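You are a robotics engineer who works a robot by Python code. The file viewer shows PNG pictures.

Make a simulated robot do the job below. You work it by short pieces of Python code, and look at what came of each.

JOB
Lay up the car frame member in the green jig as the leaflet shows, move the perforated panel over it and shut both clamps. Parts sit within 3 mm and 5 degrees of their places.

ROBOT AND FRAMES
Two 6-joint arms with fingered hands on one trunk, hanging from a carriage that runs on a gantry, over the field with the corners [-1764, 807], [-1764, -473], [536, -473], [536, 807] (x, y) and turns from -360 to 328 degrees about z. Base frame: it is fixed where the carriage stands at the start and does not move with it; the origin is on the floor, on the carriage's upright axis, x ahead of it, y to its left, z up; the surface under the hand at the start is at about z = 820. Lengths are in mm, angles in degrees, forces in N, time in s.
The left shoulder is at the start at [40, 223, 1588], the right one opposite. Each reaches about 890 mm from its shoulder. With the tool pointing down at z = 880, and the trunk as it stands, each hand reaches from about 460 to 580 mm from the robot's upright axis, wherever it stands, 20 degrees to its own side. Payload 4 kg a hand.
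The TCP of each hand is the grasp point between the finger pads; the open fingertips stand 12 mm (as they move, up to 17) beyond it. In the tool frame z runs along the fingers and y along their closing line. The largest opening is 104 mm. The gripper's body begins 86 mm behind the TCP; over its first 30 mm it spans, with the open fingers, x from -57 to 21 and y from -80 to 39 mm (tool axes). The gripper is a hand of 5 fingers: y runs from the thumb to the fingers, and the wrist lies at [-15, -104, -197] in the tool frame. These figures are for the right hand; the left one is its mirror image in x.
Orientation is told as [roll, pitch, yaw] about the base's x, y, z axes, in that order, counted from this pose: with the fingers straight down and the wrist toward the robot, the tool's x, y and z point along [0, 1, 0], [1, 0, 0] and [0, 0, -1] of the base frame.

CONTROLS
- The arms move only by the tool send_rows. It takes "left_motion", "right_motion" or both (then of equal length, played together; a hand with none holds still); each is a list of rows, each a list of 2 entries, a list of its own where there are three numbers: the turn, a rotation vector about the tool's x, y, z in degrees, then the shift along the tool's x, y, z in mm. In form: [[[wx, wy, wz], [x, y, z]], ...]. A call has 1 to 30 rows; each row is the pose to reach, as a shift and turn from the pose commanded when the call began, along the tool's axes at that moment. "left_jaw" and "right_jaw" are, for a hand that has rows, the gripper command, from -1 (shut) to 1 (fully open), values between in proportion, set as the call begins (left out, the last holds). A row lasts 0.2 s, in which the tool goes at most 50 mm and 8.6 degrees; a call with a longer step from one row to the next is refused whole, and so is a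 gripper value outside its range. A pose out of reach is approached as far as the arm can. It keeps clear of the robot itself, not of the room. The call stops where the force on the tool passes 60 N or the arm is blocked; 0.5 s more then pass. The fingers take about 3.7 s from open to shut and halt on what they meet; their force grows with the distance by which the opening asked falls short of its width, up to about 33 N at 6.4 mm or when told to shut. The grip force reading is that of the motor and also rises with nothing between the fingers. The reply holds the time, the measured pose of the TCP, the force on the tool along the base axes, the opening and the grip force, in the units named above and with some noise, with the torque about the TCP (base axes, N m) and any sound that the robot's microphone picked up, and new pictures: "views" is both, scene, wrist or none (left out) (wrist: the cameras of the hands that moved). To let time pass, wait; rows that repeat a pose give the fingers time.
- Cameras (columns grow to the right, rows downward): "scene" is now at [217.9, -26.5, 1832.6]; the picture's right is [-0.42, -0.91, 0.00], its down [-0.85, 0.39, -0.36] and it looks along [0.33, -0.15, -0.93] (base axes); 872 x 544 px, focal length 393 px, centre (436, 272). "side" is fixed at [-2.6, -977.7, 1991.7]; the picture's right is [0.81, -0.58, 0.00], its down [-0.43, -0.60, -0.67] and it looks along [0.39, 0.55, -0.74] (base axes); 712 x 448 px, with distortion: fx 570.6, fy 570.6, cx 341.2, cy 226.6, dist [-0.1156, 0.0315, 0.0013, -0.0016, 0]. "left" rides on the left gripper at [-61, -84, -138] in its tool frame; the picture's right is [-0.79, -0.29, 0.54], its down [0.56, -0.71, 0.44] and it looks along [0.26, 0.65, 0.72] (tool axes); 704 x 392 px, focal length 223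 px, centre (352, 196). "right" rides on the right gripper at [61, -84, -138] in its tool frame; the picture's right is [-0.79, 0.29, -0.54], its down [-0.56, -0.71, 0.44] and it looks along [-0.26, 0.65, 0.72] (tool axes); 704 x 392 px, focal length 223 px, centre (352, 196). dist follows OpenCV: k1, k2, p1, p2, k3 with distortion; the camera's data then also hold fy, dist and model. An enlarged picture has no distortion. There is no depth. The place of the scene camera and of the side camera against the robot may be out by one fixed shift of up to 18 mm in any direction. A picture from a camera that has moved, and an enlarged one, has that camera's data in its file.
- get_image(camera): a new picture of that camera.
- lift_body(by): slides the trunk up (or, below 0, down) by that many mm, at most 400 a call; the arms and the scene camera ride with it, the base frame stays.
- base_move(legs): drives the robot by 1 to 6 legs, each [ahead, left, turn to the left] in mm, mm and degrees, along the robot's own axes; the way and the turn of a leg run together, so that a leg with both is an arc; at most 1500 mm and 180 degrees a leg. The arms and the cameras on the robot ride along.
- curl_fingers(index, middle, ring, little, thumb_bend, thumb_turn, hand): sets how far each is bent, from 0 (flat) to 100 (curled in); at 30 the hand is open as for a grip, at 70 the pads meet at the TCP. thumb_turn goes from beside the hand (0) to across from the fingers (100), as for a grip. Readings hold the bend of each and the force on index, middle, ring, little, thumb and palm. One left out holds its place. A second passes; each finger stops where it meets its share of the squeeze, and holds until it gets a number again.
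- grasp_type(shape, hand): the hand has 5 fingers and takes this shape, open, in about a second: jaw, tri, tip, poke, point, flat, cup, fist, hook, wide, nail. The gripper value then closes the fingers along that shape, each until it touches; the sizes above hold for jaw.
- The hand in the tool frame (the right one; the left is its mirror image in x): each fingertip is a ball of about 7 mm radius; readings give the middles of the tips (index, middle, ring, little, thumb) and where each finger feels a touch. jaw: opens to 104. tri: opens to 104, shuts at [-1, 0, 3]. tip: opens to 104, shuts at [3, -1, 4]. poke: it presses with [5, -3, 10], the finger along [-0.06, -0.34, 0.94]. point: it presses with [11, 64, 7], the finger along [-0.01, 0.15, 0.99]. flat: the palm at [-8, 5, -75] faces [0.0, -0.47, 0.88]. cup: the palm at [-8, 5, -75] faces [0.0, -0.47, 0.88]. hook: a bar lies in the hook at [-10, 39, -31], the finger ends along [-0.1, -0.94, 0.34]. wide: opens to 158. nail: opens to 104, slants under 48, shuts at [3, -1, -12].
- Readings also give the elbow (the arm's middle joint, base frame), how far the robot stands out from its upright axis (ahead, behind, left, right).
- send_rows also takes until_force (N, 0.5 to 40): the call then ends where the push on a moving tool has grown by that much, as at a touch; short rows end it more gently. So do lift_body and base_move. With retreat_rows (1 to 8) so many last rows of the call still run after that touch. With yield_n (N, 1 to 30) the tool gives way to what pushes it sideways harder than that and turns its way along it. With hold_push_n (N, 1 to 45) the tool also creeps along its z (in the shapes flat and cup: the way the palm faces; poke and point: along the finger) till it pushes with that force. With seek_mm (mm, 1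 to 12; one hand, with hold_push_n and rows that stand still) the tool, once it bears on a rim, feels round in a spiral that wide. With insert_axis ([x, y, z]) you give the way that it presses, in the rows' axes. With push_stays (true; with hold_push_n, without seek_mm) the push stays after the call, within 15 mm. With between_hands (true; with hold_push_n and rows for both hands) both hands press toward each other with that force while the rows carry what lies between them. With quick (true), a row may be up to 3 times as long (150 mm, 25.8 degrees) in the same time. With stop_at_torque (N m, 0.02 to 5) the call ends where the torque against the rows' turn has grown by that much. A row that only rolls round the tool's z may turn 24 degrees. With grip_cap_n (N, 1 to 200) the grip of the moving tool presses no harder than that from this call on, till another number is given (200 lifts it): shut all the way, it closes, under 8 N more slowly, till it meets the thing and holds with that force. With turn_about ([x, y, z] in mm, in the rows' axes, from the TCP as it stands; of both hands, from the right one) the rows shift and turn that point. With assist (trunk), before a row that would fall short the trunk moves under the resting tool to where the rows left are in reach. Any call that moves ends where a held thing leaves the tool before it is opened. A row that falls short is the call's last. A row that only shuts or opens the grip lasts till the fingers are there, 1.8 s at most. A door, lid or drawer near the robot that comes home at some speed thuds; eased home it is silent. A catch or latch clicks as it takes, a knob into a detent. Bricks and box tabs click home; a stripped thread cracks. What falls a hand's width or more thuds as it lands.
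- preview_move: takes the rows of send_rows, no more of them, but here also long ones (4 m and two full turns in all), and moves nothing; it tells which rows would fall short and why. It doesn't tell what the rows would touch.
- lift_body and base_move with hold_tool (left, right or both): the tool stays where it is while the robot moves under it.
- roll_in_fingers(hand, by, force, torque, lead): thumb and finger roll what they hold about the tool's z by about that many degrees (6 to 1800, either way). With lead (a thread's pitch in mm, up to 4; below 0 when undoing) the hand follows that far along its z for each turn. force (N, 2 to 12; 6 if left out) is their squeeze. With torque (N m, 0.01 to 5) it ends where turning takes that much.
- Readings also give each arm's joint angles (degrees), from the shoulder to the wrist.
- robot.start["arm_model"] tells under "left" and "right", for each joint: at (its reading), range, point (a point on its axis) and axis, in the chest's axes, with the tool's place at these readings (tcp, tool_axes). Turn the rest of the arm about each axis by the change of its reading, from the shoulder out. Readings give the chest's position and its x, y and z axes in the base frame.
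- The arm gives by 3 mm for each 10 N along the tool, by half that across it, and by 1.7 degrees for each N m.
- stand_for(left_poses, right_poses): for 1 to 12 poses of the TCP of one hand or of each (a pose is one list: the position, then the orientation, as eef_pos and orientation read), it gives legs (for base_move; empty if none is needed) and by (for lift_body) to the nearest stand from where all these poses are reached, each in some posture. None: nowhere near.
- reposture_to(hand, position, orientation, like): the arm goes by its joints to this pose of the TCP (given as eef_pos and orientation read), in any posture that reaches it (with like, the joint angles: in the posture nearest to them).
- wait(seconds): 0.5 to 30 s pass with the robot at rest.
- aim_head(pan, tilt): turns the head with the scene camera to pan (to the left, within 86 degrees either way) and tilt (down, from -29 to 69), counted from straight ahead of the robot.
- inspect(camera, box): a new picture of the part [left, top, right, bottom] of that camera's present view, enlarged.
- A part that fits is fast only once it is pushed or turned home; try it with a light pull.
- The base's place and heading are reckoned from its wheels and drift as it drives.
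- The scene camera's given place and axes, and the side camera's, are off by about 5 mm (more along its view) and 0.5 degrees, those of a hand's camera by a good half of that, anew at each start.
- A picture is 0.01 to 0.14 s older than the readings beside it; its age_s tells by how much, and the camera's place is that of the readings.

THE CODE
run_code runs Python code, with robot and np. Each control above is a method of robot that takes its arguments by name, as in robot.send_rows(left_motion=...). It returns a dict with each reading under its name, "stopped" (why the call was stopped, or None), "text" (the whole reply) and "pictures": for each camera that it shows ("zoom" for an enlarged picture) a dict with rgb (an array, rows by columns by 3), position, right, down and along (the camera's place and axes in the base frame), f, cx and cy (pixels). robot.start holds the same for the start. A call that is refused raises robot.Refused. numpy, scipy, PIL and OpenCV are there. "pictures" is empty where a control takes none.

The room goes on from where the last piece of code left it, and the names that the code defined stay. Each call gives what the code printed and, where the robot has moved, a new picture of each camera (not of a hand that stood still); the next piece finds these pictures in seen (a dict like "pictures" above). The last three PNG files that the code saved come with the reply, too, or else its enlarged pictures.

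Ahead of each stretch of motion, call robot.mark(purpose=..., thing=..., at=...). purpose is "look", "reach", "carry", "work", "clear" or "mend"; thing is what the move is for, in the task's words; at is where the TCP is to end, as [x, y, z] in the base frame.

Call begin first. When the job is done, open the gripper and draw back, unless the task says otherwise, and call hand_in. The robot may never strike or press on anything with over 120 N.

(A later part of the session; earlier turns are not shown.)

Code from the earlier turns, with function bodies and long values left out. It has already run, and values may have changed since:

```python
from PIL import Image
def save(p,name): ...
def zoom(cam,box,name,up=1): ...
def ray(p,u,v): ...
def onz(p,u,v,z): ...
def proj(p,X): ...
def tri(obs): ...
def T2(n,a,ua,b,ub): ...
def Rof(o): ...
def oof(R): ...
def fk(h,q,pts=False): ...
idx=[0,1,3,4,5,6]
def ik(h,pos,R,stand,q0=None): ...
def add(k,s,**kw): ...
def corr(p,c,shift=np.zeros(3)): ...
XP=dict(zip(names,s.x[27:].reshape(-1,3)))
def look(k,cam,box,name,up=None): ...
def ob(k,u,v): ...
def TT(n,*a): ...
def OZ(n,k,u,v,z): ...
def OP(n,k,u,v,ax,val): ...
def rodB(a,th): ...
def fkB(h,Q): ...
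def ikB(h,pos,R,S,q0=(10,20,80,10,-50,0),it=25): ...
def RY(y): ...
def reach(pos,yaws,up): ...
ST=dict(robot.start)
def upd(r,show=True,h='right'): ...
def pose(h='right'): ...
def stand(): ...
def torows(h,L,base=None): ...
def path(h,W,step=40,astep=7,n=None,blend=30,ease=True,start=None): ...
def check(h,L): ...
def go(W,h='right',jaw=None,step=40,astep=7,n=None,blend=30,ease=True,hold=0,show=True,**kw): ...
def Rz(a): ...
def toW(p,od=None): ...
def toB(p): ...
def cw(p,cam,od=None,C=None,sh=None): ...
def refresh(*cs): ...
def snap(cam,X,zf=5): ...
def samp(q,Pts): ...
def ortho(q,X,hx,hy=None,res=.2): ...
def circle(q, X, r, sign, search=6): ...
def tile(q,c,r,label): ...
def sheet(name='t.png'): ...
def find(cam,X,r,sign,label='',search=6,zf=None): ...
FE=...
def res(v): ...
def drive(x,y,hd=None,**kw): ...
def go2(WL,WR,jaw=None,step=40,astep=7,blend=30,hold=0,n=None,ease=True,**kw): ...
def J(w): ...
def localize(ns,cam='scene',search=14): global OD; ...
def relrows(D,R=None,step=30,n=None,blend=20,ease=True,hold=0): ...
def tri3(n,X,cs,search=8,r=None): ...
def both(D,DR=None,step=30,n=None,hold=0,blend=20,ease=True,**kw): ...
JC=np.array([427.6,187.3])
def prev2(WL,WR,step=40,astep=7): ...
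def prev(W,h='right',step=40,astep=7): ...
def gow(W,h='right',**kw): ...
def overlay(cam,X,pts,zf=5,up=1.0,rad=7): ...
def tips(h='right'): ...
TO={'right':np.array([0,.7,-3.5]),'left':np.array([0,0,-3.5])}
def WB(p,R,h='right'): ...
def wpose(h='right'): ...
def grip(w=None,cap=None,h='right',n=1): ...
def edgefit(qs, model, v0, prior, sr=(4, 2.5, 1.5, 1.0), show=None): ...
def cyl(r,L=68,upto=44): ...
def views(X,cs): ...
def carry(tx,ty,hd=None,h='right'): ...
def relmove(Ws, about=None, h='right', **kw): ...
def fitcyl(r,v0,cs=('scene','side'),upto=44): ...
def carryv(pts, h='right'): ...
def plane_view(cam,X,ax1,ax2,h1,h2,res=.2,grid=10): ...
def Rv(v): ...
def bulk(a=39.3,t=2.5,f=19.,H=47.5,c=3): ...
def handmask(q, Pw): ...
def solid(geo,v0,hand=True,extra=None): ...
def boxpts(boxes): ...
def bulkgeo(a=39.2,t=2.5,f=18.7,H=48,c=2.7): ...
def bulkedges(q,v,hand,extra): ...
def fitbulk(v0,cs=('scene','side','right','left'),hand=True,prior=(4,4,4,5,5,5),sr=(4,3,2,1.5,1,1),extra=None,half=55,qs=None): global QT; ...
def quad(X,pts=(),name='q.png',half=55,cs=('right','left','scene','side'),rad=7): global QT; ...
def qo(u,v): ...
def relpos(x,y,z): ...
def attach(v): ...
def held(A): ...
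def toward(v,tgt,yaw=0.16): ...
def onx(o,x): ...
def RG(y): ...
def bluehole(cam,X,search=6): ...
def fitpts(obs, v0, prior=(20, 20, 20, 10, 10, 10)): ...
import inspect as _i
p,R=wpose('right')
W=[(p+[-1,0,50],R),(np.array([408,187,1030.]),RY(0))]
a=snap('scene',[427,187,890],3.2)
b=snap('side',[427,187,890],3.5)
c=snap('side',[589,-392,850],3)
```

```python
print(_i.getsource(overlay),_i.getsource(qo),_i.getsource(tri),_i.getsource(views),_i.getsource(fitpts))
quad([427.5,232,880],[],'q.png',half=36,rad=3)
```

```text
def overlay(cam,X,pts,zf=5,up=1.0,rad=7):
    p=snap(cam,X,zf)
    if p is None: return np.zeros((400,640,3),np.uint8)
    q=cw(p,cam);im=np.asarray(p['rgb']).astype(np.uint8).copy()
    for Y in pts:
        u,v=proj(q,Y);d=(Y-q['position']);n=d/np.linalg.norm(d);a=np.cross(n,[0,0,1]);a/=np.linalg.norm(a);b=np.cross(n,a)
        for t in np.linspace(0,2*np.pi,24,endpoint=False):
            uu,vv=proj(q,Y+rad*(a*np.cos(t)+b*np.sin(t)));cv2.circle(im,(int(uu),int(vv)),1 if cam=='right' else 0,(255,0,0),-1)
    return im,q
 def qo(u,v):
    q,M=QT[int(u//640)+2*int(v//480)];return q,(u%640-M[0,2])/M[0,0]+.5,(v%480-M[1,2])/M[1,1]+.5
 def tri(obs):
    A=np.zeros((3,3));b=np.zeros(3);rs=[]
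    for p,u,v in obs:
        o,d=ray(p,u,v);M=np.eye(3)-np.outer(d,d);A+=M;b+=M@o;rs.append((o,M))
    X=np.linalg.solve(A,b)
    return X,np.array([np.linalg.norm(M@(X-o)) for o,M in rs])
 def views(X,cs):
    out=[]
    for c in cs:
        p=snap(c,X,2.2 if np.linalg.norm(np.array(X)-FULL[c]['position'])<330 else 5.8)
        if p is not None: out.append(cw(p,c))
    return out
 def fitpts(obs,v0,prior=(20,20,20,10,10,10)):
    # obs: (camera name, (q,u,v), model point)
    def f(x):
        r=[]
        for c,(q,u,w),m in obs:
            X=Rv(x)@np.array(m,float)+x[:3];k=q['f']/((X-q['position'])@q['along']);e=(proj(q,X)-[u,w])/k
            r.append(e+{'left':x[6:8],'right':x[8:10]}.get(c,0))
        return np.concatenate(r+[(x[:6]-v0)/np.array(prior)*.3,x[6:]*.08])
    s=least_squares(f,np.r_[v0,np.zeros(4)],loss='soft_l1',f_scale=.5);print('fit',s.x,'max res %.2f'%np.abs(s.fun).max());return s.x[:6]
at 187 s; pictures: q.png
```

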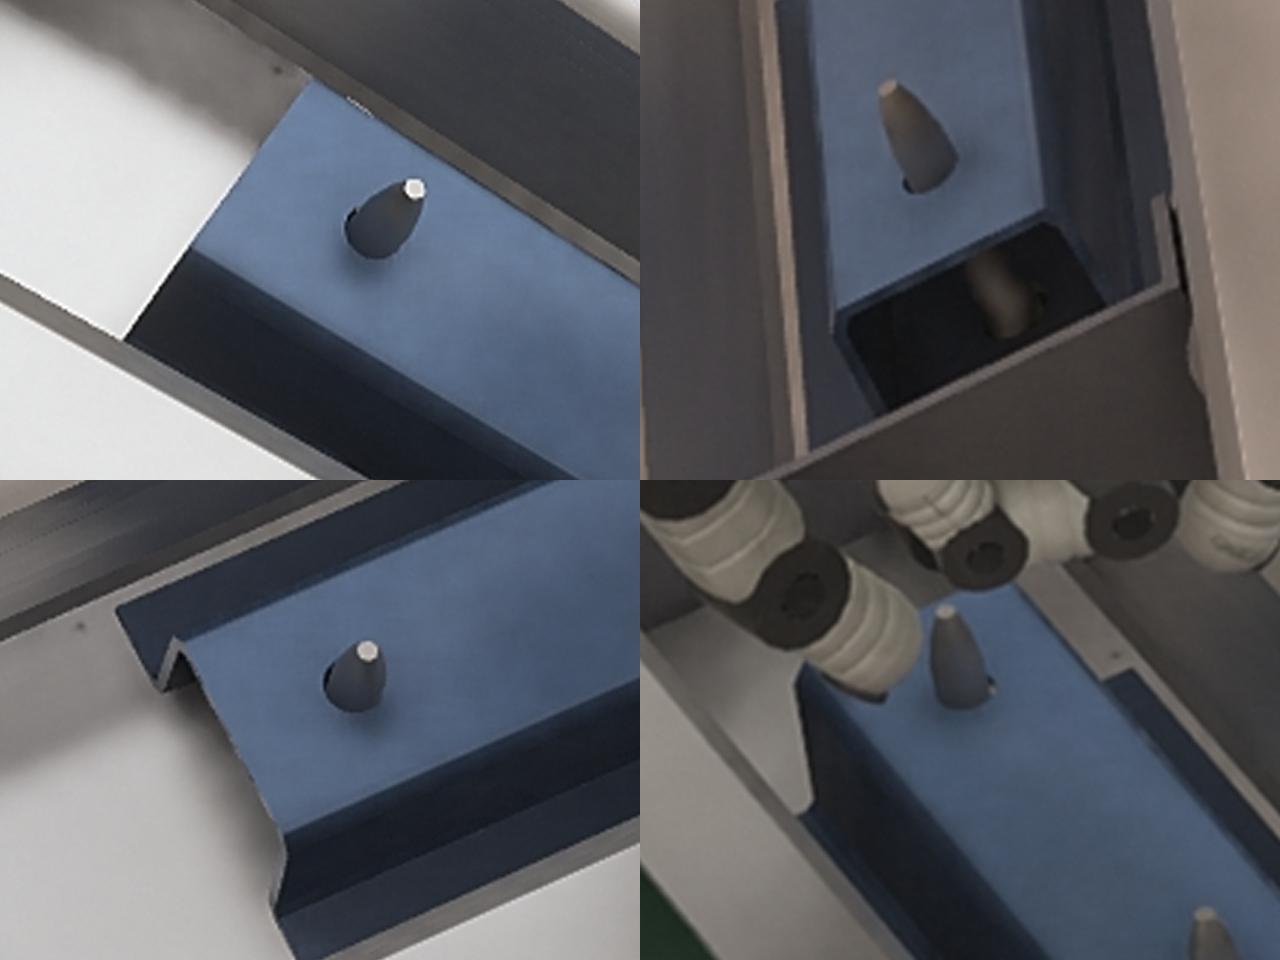

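```python
print('speck',tri([qo(80,626),qo(1115,655)]))
print('flange corner',tri([qo(116,608),qo(1134,668)]))
print('pin tip',tri([qo(367,652),qo(946,611)]))
print('hole',tri([qo(353,686),qo(965,691)]))
print('near top corner',tri([qo(284,838),qo(803,664)]))
print('near foot',tri([qo(279,912),qo(812,808)]))
```

```text
speck (array([461.73, 253.18, 859.08]), array([0.12, 0.12]))
flange corner (array([461.84, 247.15, 860.62]), array([0.1, 0.1]))
pin tip (array([427.33, 227.29, 904.89]), array([0.07, 0.07]))
hole (array([427.69, 227.29, 888.8 ]), array([0., 0.]))
near top corner (array([410.91, 247.28, 888.32]), array([0.03, 0.03]))
near foot (array([407.23, 246.76, 861.47]), array([0.1, 0.1]))
at 187 s; pictures: none, as the robot has not moved
```

```python
PC=(XP['p1']+XP['p6'])/2
robot.mark(purpose='reach',thing='perforated panel',at=[float(v) for v in toB([PC[0],PC[1]-208,854])])
pR=wpose('right')[0]
WR=[(pR+[3,10,55],RY(0)),(relpos(460,-208,1040),RY(0))]
WL=[(relpos(460,208,1040),RY(0))]
if prev2(WL,WR):
    r=go2(WL,WR,jaw=J(76))
    print(wpose('left')[0],wpose('right')[0])
    if not r['stopped']:
        r=drive(PC[0]-465,PC[1],0)
print(ST['left_fingertips'],ST['right_fingertips'],ST['left_shape'],ST['right_shape'])
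```

```text
12 left hand would fall short: row 12 (row 12: the arm would meet the robot's body; short by 8.0 mm and 3.0 degrees; the last pose is in reach with the trunk moved by 50.0 mm; with assist the robot looks for a place from which the rows are in reach)
right hand would fall short: row 12 (row 12: the arm would meet the robot's body; short by 4.0 mm and 0.0 degrees; the last pose is in reach with the trunk moved by 50.0 mm; with assist the robot looks for a place from which the rows are in reach)

[[-8.2, 25.4, 4.2], [8.9, 24.8, 3.9], [25.9, -6.3, -54.6], [41.8, -9.4, -62.0], [0.3, -27.0, 3.6]] [[9.1, 42.7, 4.2], [-10.5, 42.6, 5.1], [-26.4, -6.8, -56.1], [-41.6, -9.9, -62.0], [1.1, -10.5, 2.9]] tri fingers
at 187 s; pictures: scene, side
```

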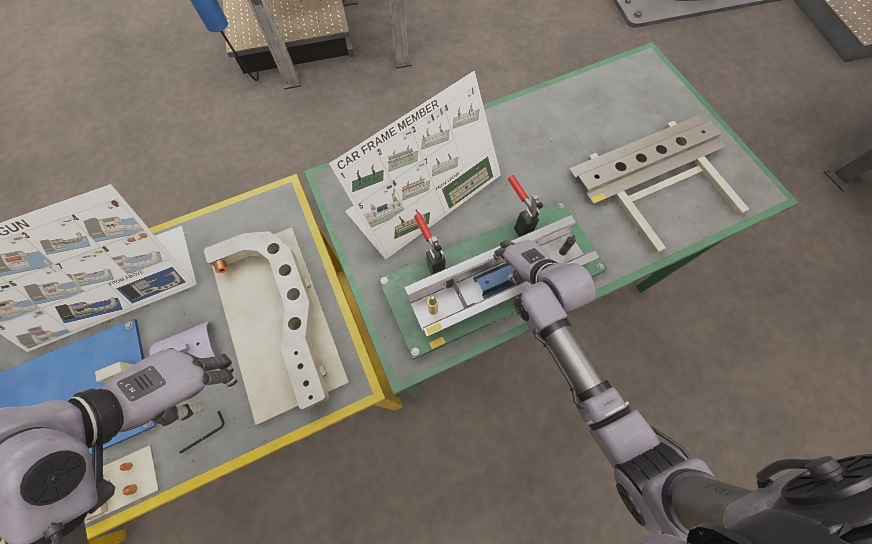

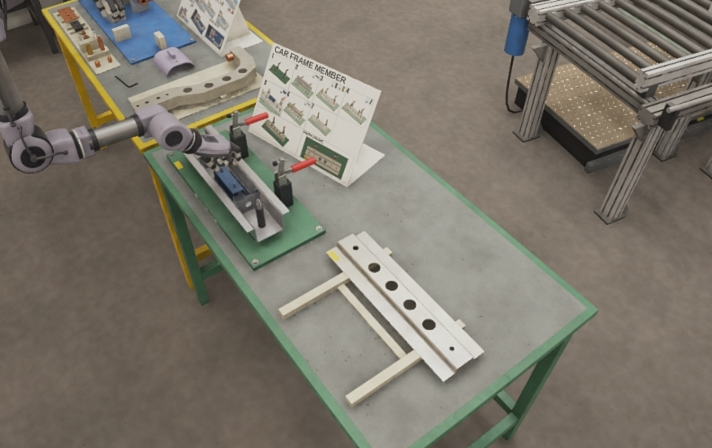

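```python
for rx in (460,485,510):
    for z in (1000,1030,1050):
        print(rx,z,end=' ')
        WR=[(pR+[3,10,55],RY(0)),(relpos(rx,-208,z),RY(0))]
        t=robot.preview_move(right_motion=torows('right',path('right',[WB(*w) for w in WR])))['text'].split('right fingertips')[0];print(t[:150].strip())
```

```text
460 1000 every row is in reach
460 1030 right hand would fall short: row 6 (row 6: the arm would meet the robot's body; short by 4.0 mm and 0.0 degrees; the last pose is in reach with the tr
460 1050 right hand would fall short: row 6 (row 6: the arm would meet the robot's body; short by 8.0 mm and 0.0 degrees; the last pose is in reach with the tr
485 1000 every row is in reach
485 1030 every row is in reach
485 1050 every row is in reach
510 1000 every row is in reach
510 1030 every row is in reach
510 1050 every row is in reach
at 187 s; pictures: scene, side
```

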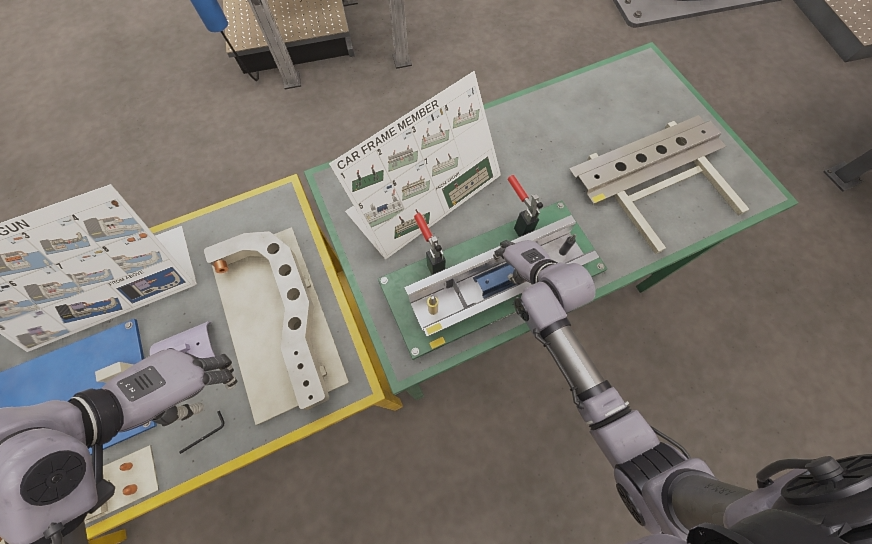

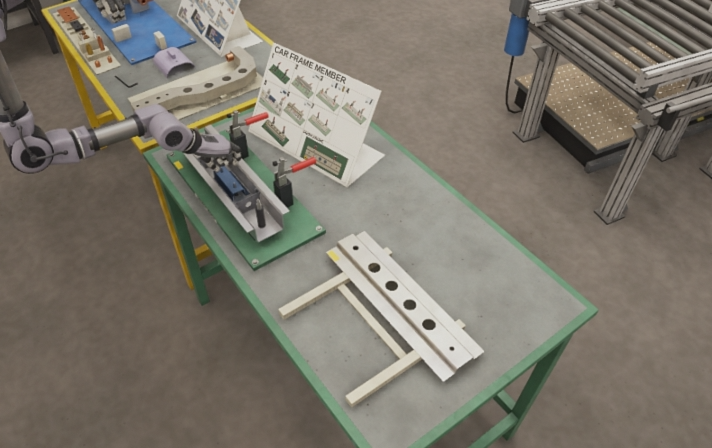

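```python
WR=[(pR+[3,10,60],RY(0)),(relpos(495,-208,1040),RY(0))]
WL=[(relpos(495,208,1040),RY(0))]
if prev2(WL,WR):
    r=go2(WL,WR,jaw=J(76))
    print(wpose('left')[0],wpose('right')[0])
    if not r['stopped'] and min(wpose('left')[0][2],wpose('right')[0][2])>1032:
        r=drive(PC[0]-495,PC[1],0)
print(ST['left_fingertips'],ST['right_fingertips'],ST['left_shape'],ST['right_shape'])
```

```text
12 every row is in reach

t 190.3 stopped None | pos [460.6, 698.2, 1044.2] ori [-0.1, -0.1, -0.5] F [-0.4, -0.3, -0.4] M [-0.03, 0.02, 0.03] w 73.0 g 0.0 ff [0.1, 0.0, 0.0, 0.0, 0.0, 0.1] base [-34.3, 491.2, -0.1] chest [-34.8, 492.2, 1543.0]
    left joints allow a turn about the tool's z of: [120.0, 0.0]
    right joints allow a turn about the tool's z of: [0.0, -120.0]
t 190.3 stopped None | pos [459.8, 282.3, 1043.6] ori [0.1, -0.3, 0.2] F [1.0, -0.4, -0.2] M [0.0, 0.0, 0.01] w 76.5 g 0.0 ff [0.0, 0.0, 0.0, 0.0, 0.0, 0.1] base [-34.3, 491.2, -0.1] chest [-34.8, 492.2, 1543.0]
    
[ 459.19  698.13 1040.7 ] [ 458.36  282.93 1040.1 ]
t 195.1 stopped None | pos [593.8, -592.3, 1044.2] ori [0.2, -0.3, 0.4] F [0.3, 0.2, -0.3] M [0.04, 0.02, 0.01] w 76.5 g 0.1 ff [0.0, 0.1, 0.0, 0.1, 0.1, 0.1] base [99.0, -386.3, -0.2] chest [100.1, -383.1, 1543.4]
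[[-9.5, 44.5, 4.2], [9.4, 45.3, 4.0], [25.9, -6.3, -54.6], [41.8, -9.4, -62.0], [-0.7, -46.2, 2.6]] [[9.5, 44.9, 4.2], [-9.9, 45.1, 3.4], [-26.4, -6.8, -56.1], [-41.6, -9.9, -62.0], [-0.3, -46.3, 2.5]] tri tri
at 195 s; pictures: scene, right, left, side
```

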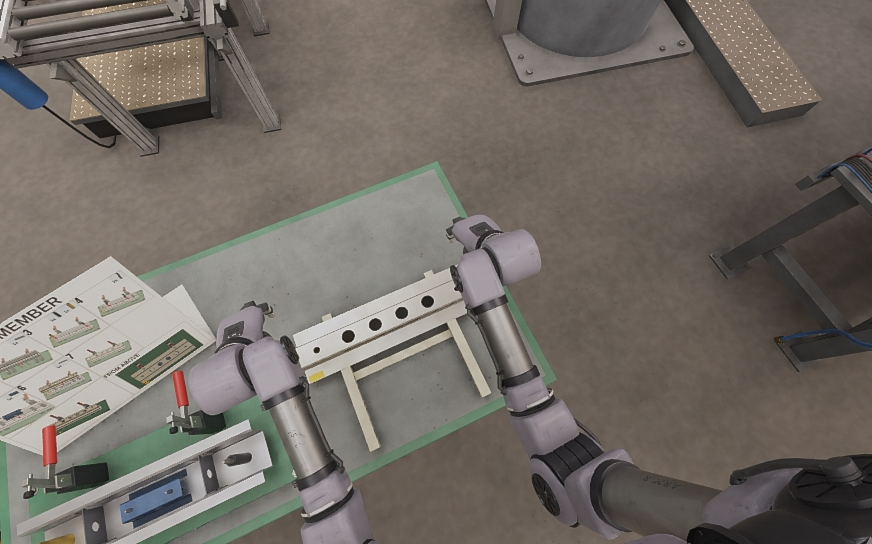

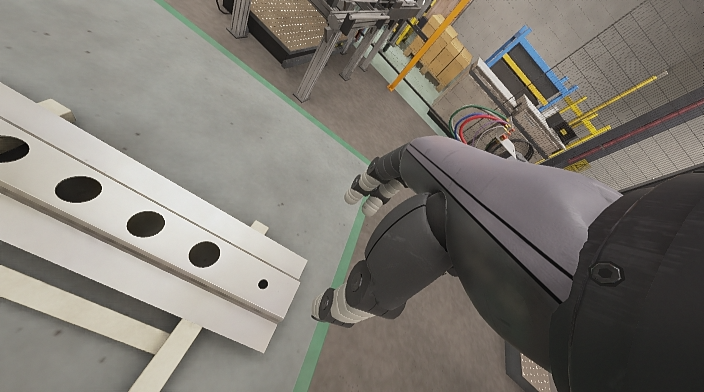

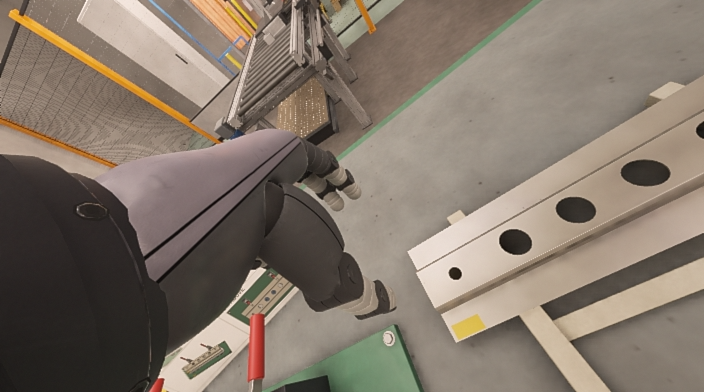

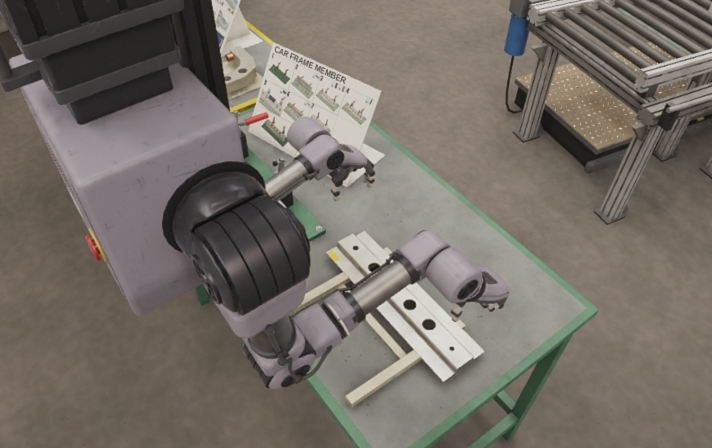

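```python
localize('boltNR pinR pinM1 pinM2 p1 p2 p3 p4 p5')
for n in ('p1','p4','p5','p6'):
    for c in ('side','left','right'):
        o=find(c,XP[n],*FE[n],label=n,search=8)
        if o: print(n,c,(o['c']-XP[n]).round(1),round(o['sc'],1))
save(snap('scene',[427,150,890],2.8),'a.png')
im=plane_view('side',np.array([589.9,-622.6,846]),np.array([1.,0,0]),np.array([0,0,-1.]),70,25,res=.12);Image.fromarray(im).save('b.png')
print(wpose('left'),wpose('right'))
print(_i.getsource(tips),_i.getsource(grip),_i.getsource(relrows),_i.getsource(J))
```

```text
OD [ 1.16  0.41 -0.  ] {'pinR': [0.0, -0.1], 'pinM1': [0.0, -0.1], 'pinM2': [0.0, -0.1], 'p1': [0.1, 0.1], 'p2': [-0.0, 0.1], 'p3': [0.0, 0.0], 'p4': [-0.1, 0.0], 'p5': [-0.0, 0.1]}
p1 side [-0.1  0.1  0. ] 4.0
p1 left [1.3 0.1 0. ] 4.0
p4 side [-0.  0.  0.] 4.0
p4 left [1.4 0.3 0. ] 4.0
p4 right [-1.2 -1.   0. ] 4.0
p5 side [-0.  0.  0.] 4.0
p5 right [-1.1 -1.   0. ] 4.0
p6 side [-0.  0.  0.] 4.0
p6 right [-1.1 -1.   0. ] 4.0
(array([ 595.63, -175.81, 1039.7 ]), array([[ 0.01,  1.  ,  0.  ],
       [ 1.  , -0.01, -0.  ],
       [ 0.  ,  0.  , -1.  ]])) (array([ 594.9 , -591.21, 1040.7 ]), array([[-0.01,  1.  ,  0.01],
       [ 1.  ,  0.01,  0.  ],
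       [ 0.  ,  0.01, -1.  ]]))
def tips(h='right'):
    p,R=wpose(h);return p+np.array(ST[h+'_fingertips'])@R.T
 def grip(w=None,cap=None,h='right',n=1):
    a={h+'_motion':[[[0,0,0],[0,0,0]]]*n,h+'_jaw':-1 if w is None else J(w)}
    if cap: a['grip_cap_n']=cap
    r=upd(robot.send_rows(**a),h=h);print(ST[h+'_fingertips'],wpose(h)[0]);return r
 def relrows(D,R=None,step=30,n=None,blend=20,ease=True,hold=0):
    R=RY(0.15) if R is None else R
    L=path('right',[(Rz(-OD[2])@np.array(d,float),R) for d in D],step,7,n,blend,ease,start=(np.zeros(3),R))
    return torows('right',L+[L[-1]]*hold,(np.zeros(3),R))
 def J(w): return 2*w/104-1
at 195 s; pictures: a.png, b.png
```

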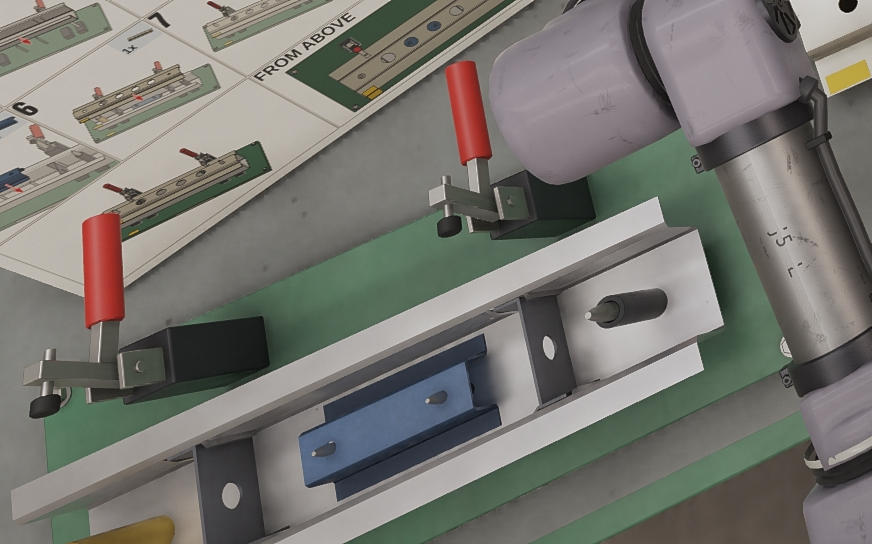

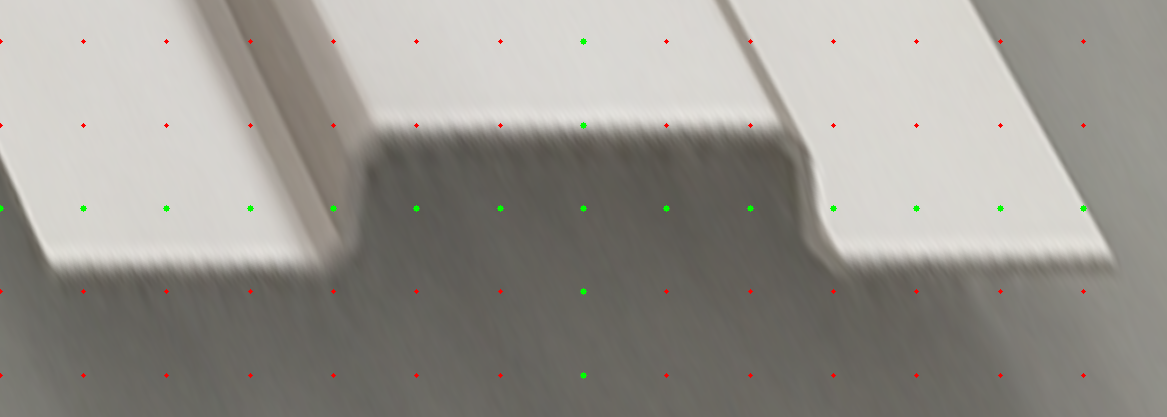

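```python
ax=(XP['p1']-XP['p6']);ax/=np.linalg.norm(ax)
GL=PC+207*ax;GR=PC-207*ax
WL=[(np.r_[GL[:2],862],RY(.18))];WR=[(np.r_[GR[:2],862],RY(.18))]
print(GL,GR,TO)
if prev2(WL,WR):
    r=go2(WL,WR,step=35)
print(wpose('left')[0],wpose('right')[0])
refresh()
quad(np.r_[GL[:2],856],tips('left')[[0,1,4]],'l.png',half=55,cs=('left','right','scene','side'))
quad(np.r_[GR[:2],856],tips('right')[[0,1,4]],'r.png',half=55)
```

```text
[ 588.54 -185.48  855.26] [ 589.81 -599.48  855.29] {'right': array([ 0. ,  0.7, -3.5]), 'left': array([ 0. ,  0. , -3.5])}
6 every row is in reach

t 196.9 stopped None | pos [587.5, -189.2, 866.6] ori [-0.2, 0.0, 0.1] F [0.4, -0.1, -0.1] M [0.01, 0.01, 0.02] w 73.0 g 0.0 ff [0.0, 0.0, 0.1, 0.0, 0.0, 0.0] base [99.1, -386.5, -0.2] chest [100.1, -383.4, 1543.4]
    left joints allow a turn about the tool's z of: [80.0, -20.0]
    right joints allow a turn about the tool's z of: [50.0, -80.0]
t 196.9 stopped None | pos [589.1, -602.3, 865.8] ori [0.1, -0.3, 0.4] F [0.6, 0.1, -0.7] M [0.01, -0.02, -0.01] w 76.5 g 0.0 ff [0.0, 0.0, 0.0, 0.0, 0.0, 0.0] base [99.1, -386.5, -0.2] chest [100.1, -383.4, 1543.4]
    
[ 588.63 -188.81  863.1 ] [ 590.2  -601.21  862.3 ]
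at 197 s; pictures: scene, right, left, side, l.png, r.png
```

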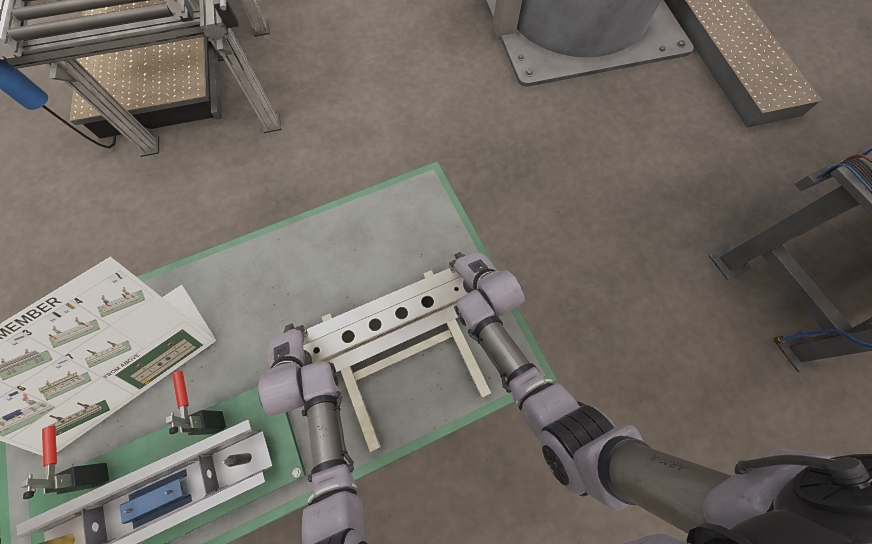

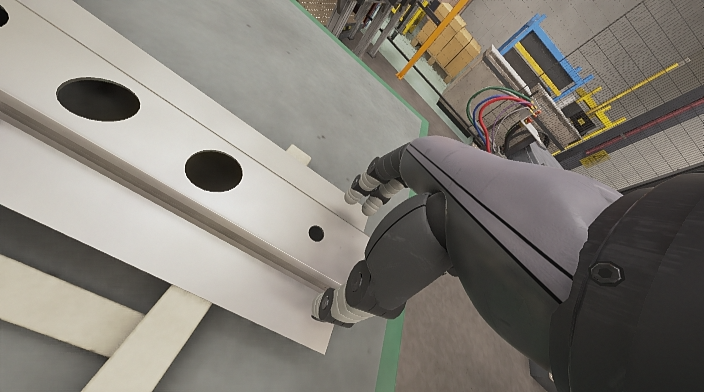

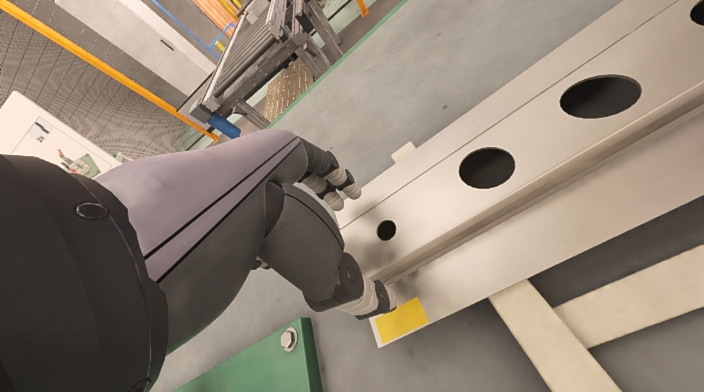

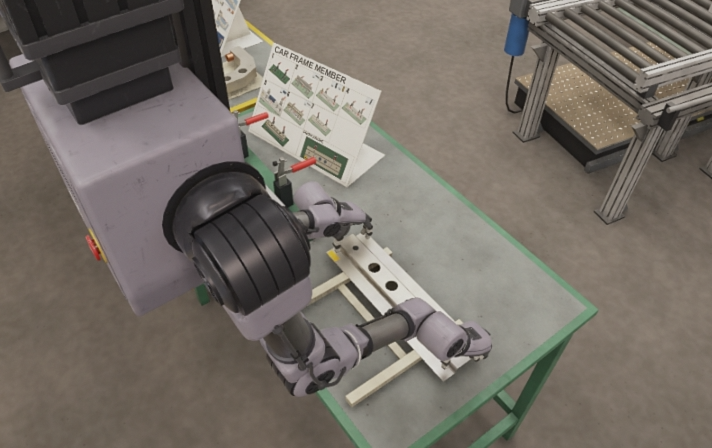

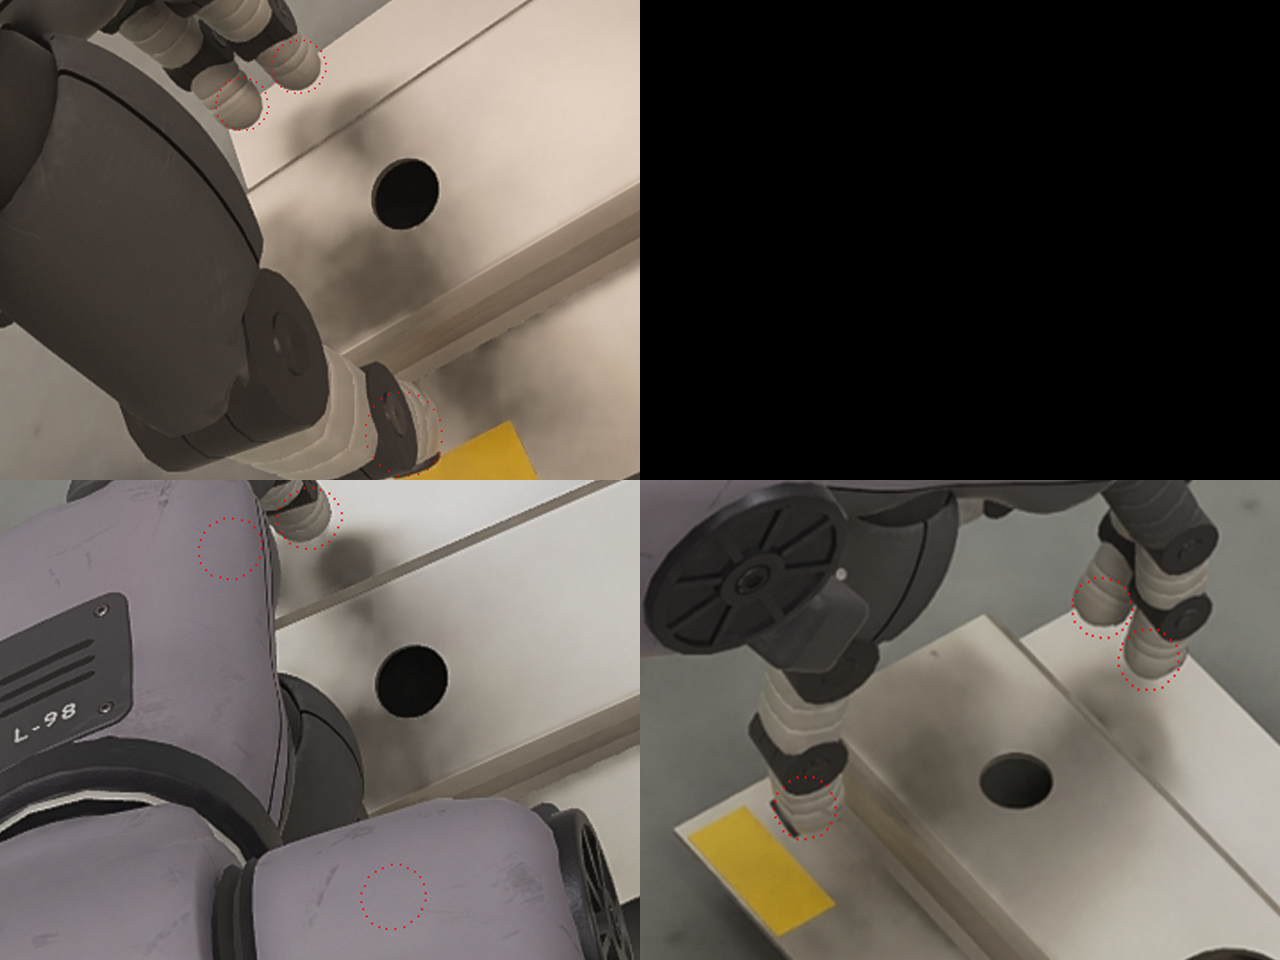

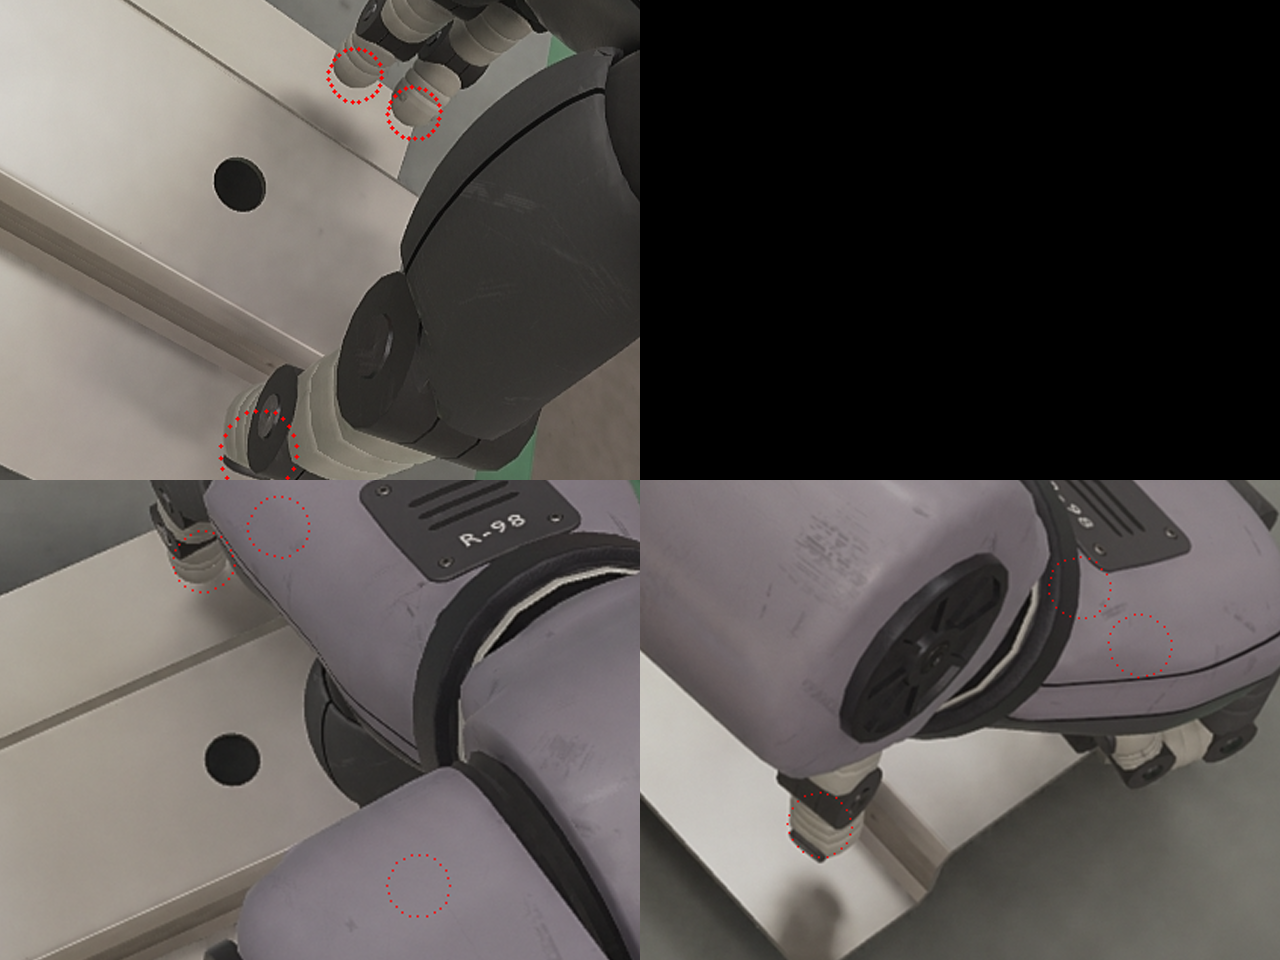

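```python
r=both([(0.6,1.5,-12.4)],[(0,2,-11.7)],n=3,until_force=4)
print(wpose('left')[0],wpose('right')[0])
Z=[[[0,0,0],[0,0,0]]]
r=robot.send_rows(left_motion=Z,right_motion=Z,left_jaw=-1,right_jaw=-1,grip_cap_n=200);upd(r,True,'left');upd(dict(r,text=''))
print(tips('left')[[0,1,4]],tips('right')[[0,1,4]])
```

```text
t 198.0 stopped None | pos [588.6, -187.7, 853.2] ori [-0.2, 0.1, 0.1] F [-0.3, -0.1, 0.6] M [-0.01, -0.05, 0.03] w 73.0 g 0.1 ff [0.1, 0.7, 0.0, 0.1, 0.0, 0.0] base [99.1, -386.5, -0.2] chest [100.2, -383.5, 1543.5]
    left_touch: [-, [10.9, 45.3, 12.0], -, -, -]
    right_touch: [-, [-7.9, 44.6, 11.5], -, -, -]
    left joints allow a turn about the tool's z of: [70.0, 0.0]
    right joints allow a turn about the tool's z of: [0.0, -70.0]
t 198.0 stopped None | pos [589.5, -599.7, 853.1] ori [-0.3, 0.0, 0.4] F [-0.5, -0.5, 1.4] M [-0.04, -0.02, -0.02] w 76.4 g 0.1 ff [0.1, 0.9, 0.0, 0.0, 0.0, 0.1] base [99.1, -386.5, -0.2] chest [100.2, -383.5, 1543.5]
    
[ 589.73 -187.31  849.7 ] [ 590.6  -598.61  849.6 ]
t 200.1 stopped None | pos [588.9, -188.1, 853.6] ori [-0.1, 0.2, 0.1] F [-0.9, -0.1, 1.1] M [-0.04, 0.11, 0.06] w 42.5 g 33.0 ff [16.2, 15.1, 0.1, 0.0, 31.8, 0.0] base [99.1, -386.5, -0.2] chest [100.4, -383.6, 1543.5]
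    left_touch: [[-8.5, 26.3, 3.8], [10.2, 26.7, 4.3], -, -, [0.4, -30.6, 3.5]]
    right_touch: [[8.0, 25.3, 3.5], [-9.9, 25.1, 5.5], -, -, [-0.7, -31.8, 2.9]]
    left joints allow a turn about the tool's z of: [70.0, 0.0]
    right joints allow a turn about the tool's z of: [0.0, -70.0]
t 200.1 stopped None | pos [589.4, -599.3, 853.5] ori [-0.3, -0.1, 0.1] F [0.1, 0.5, 3.9] M [-0.03, 0.03, -0.01] w 43.1 g 32.5 ff [15.7, 17.4, 0.1, 0.1, 32.5, 0.0] base [99.1, -386.5, -0.2] chest [100.4, -383.6, 1543.5]
    
[[ 620.33 -196.06  846.21]
 [ 620.   -178.46  845.68]
 [ 555.22 -186.87  846.82]] [[ 619.29 -590.48  846.01]
 [ 619.52 -608.38  846.7 ]
 [ 554.2  -599.18  847.74]]
at 200 s; pictures: scene, right, left, side
```

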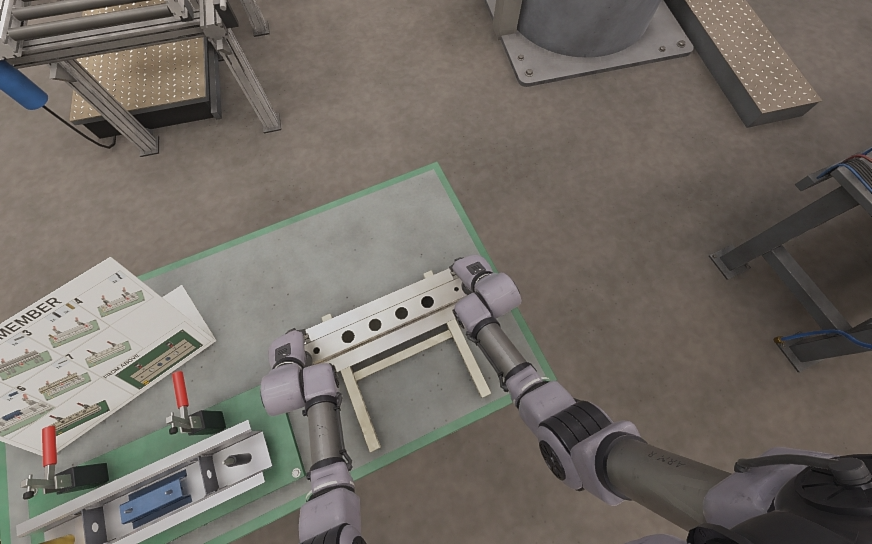

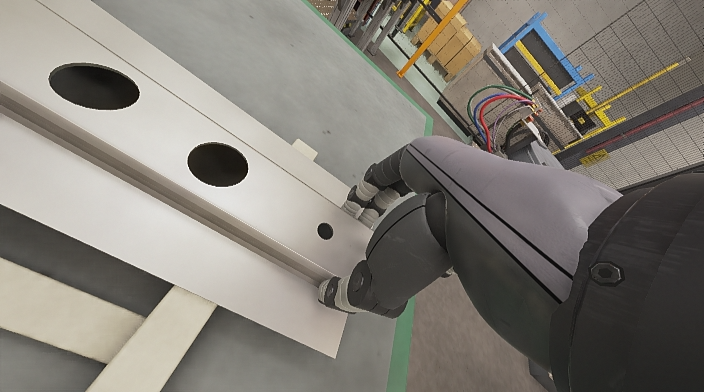

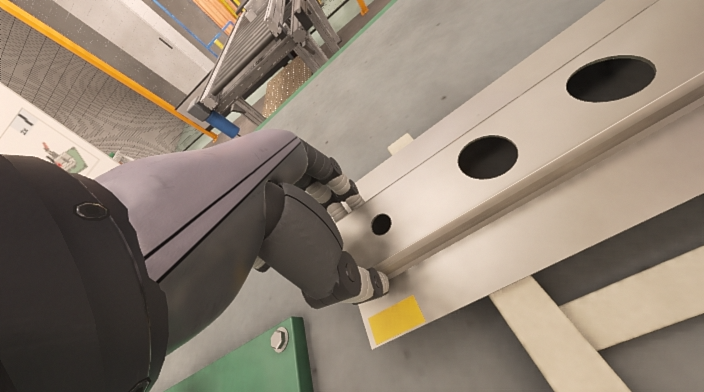

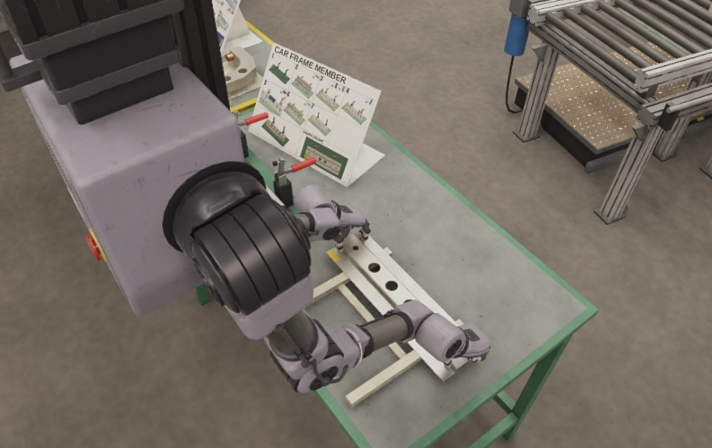

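```python
robot.mark(purpose='carry',thing='perforated panel',at=[float(v) for v in toB([JC[0]+.6,JC[1]-206,926.5])])
r=both([(0,0,14)],n=4)
refresh()
for n in ('p1','p2','p3'): tri3(n,XP[n]+[0,0,12],['scene','side'])
for n in ('p5','p6'): tri3(n,XP[n]+[0,0,12],['scene','right'])
print(wpose('left')[0],wpose('right')[0])
```

```text
t 202.1 stopped None | pos [588.6, -185.1, 869.2] ori [-0.1, 0.1, 0.1] F [0.1, -0.6, -5.9] M [-0.02, -0.01, 0.08] w 41.5 g 32.5 ff [16.1, 14.9, 0.0, 0.0, 31.1, 0.1] base [99.1, -386.5, -0.2] chest [99.8, -383.5, 1543.4]
    left_touch: [[-8.0, 26.3, 4.7], [9.4, 25.9, 3.2], -, -, [0.5, -31.0, 3.1]]
    right_touch: [[8.5, 24.6, 4.7], [-10.5, 24.4, 3.6], -, -, [0.0, -31.9, 4.6]]
    left joints allow a turn about the tool's z of: [80.0, -30.0]
    right joints allow a turn about the tool's z of: [40.0, -80.0]
t 202.1 stopped None | pos [590.0, -597.9, 866.5] ori [-0.3, 0.0, 0.2] F [-0.2, 1.0, -4.2] M [-0.01, -0.03, -0.04] w 40.1 g 33.0 ff [16.0, 16.5, 0.0, 0.1, 32.9, 0.1] base [99.1, -386.5, -0.2] chest [99.8, -383.5, 1543.4]
    
p1 [ 588.34 -206.57  868.75] [0.1 0.1] ['scene', 'side']
p2 [ 588.44 -286.45  868.44] [0.01 0.01] ['scene', 'side']
p3 [ 588.75 -356.42  867.92] [0.05 0.05] ['scene', 'side']
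p5 [ 590.31 -497.05  865.31] [0.73 0.73] ['scene', 'right']
p6 [ 587.81 -576.35  871.44] [0.81 0.81] ['scene', 'right']
[ 589.73 -184.71  865.7 ] [ 591.1  -596.81  863.  ]
at 202 s; pictures: scene, right, left, side, 1030_zoom.png, 1031_zoom.png, 1032_zoom.png
```

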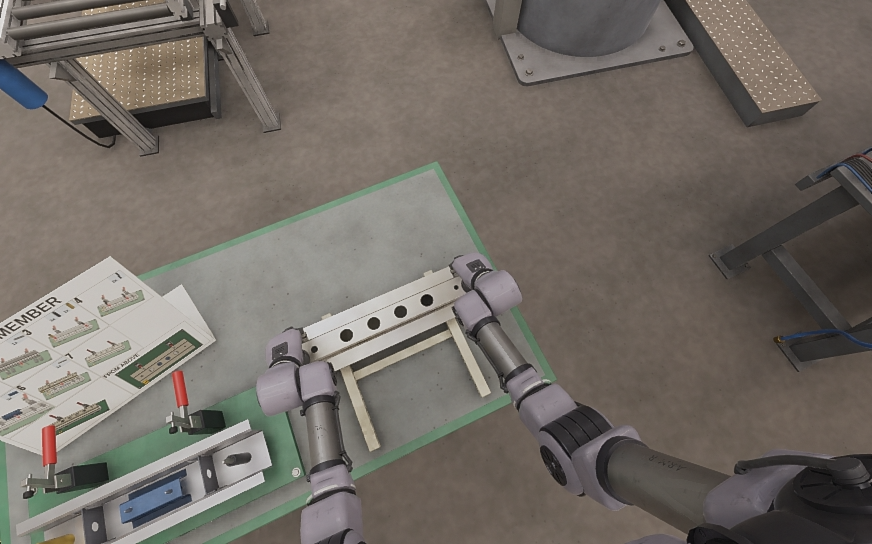

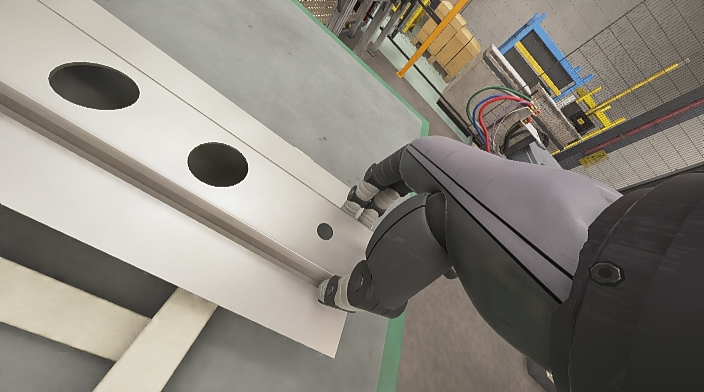

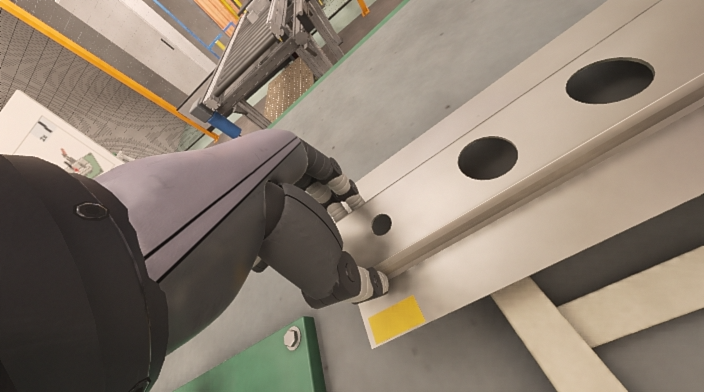

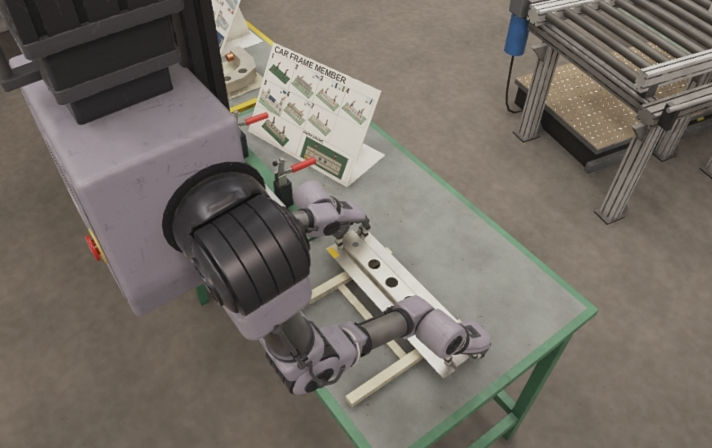

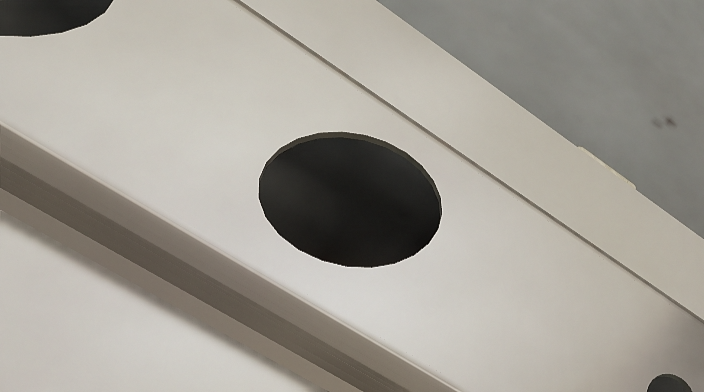

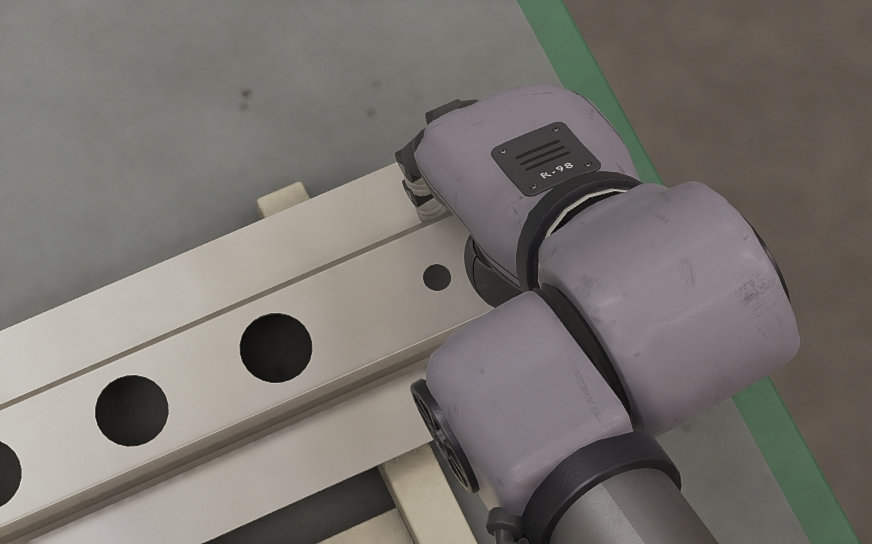

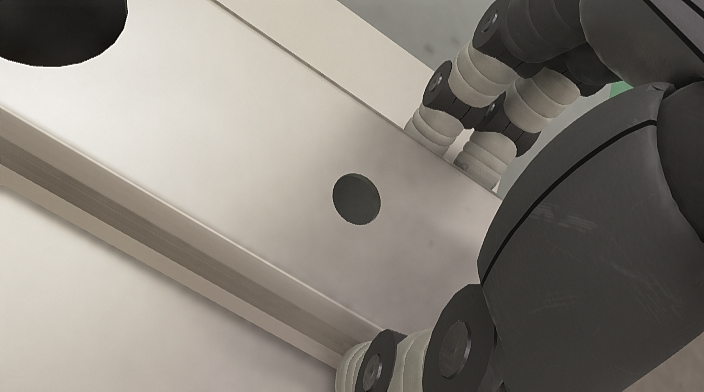

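```python
a=relrows([(0,0,168)],step=30);b=relrows([(0,0,170.3)],step=30,n=len(a))
t=robot.preview_move(left_motion=a,right_motion=b)['text'].split('left fingertips')[0];print(t)
if t.startswith('every'):
    r=both([(0,0,168)],[(0,0,170.3)],step=30)
    print(wpose('left')[0],wpose('right')[0])
    ok=(not r['stopped']) and ST['left_ft_force'][2]<-3 and ST['right_ft_force'][2]<-3 and min(ST['left_grasp_force'],ST['right_grasp_force'])>25
    if ok:
        b0=toW(np.r_[stand()[:2],0]);d=np.array([JC[0]-589.0,JC[1]+391.4])
        r=drive(b0[0]+d[0],b0[1]+d[1])
        upd(dict(r,text=''),True,'left')
print(wpose('left')[0],wpose('right')[0])
```

```text
left hand would fall short: row 7, 8 (row 7: the arm would meet the robot's body; short by 24.0 mm and 0.0 degrees; the last pose is in reach with the trunk moved by 50.0 mm; with assist the robot looks for a place from which the rows are in reach)

[ 589.73 -184.71  865.7 ] [ 591.1  -596.81  863.  ]
at 202 s; pictures: scene, side
```

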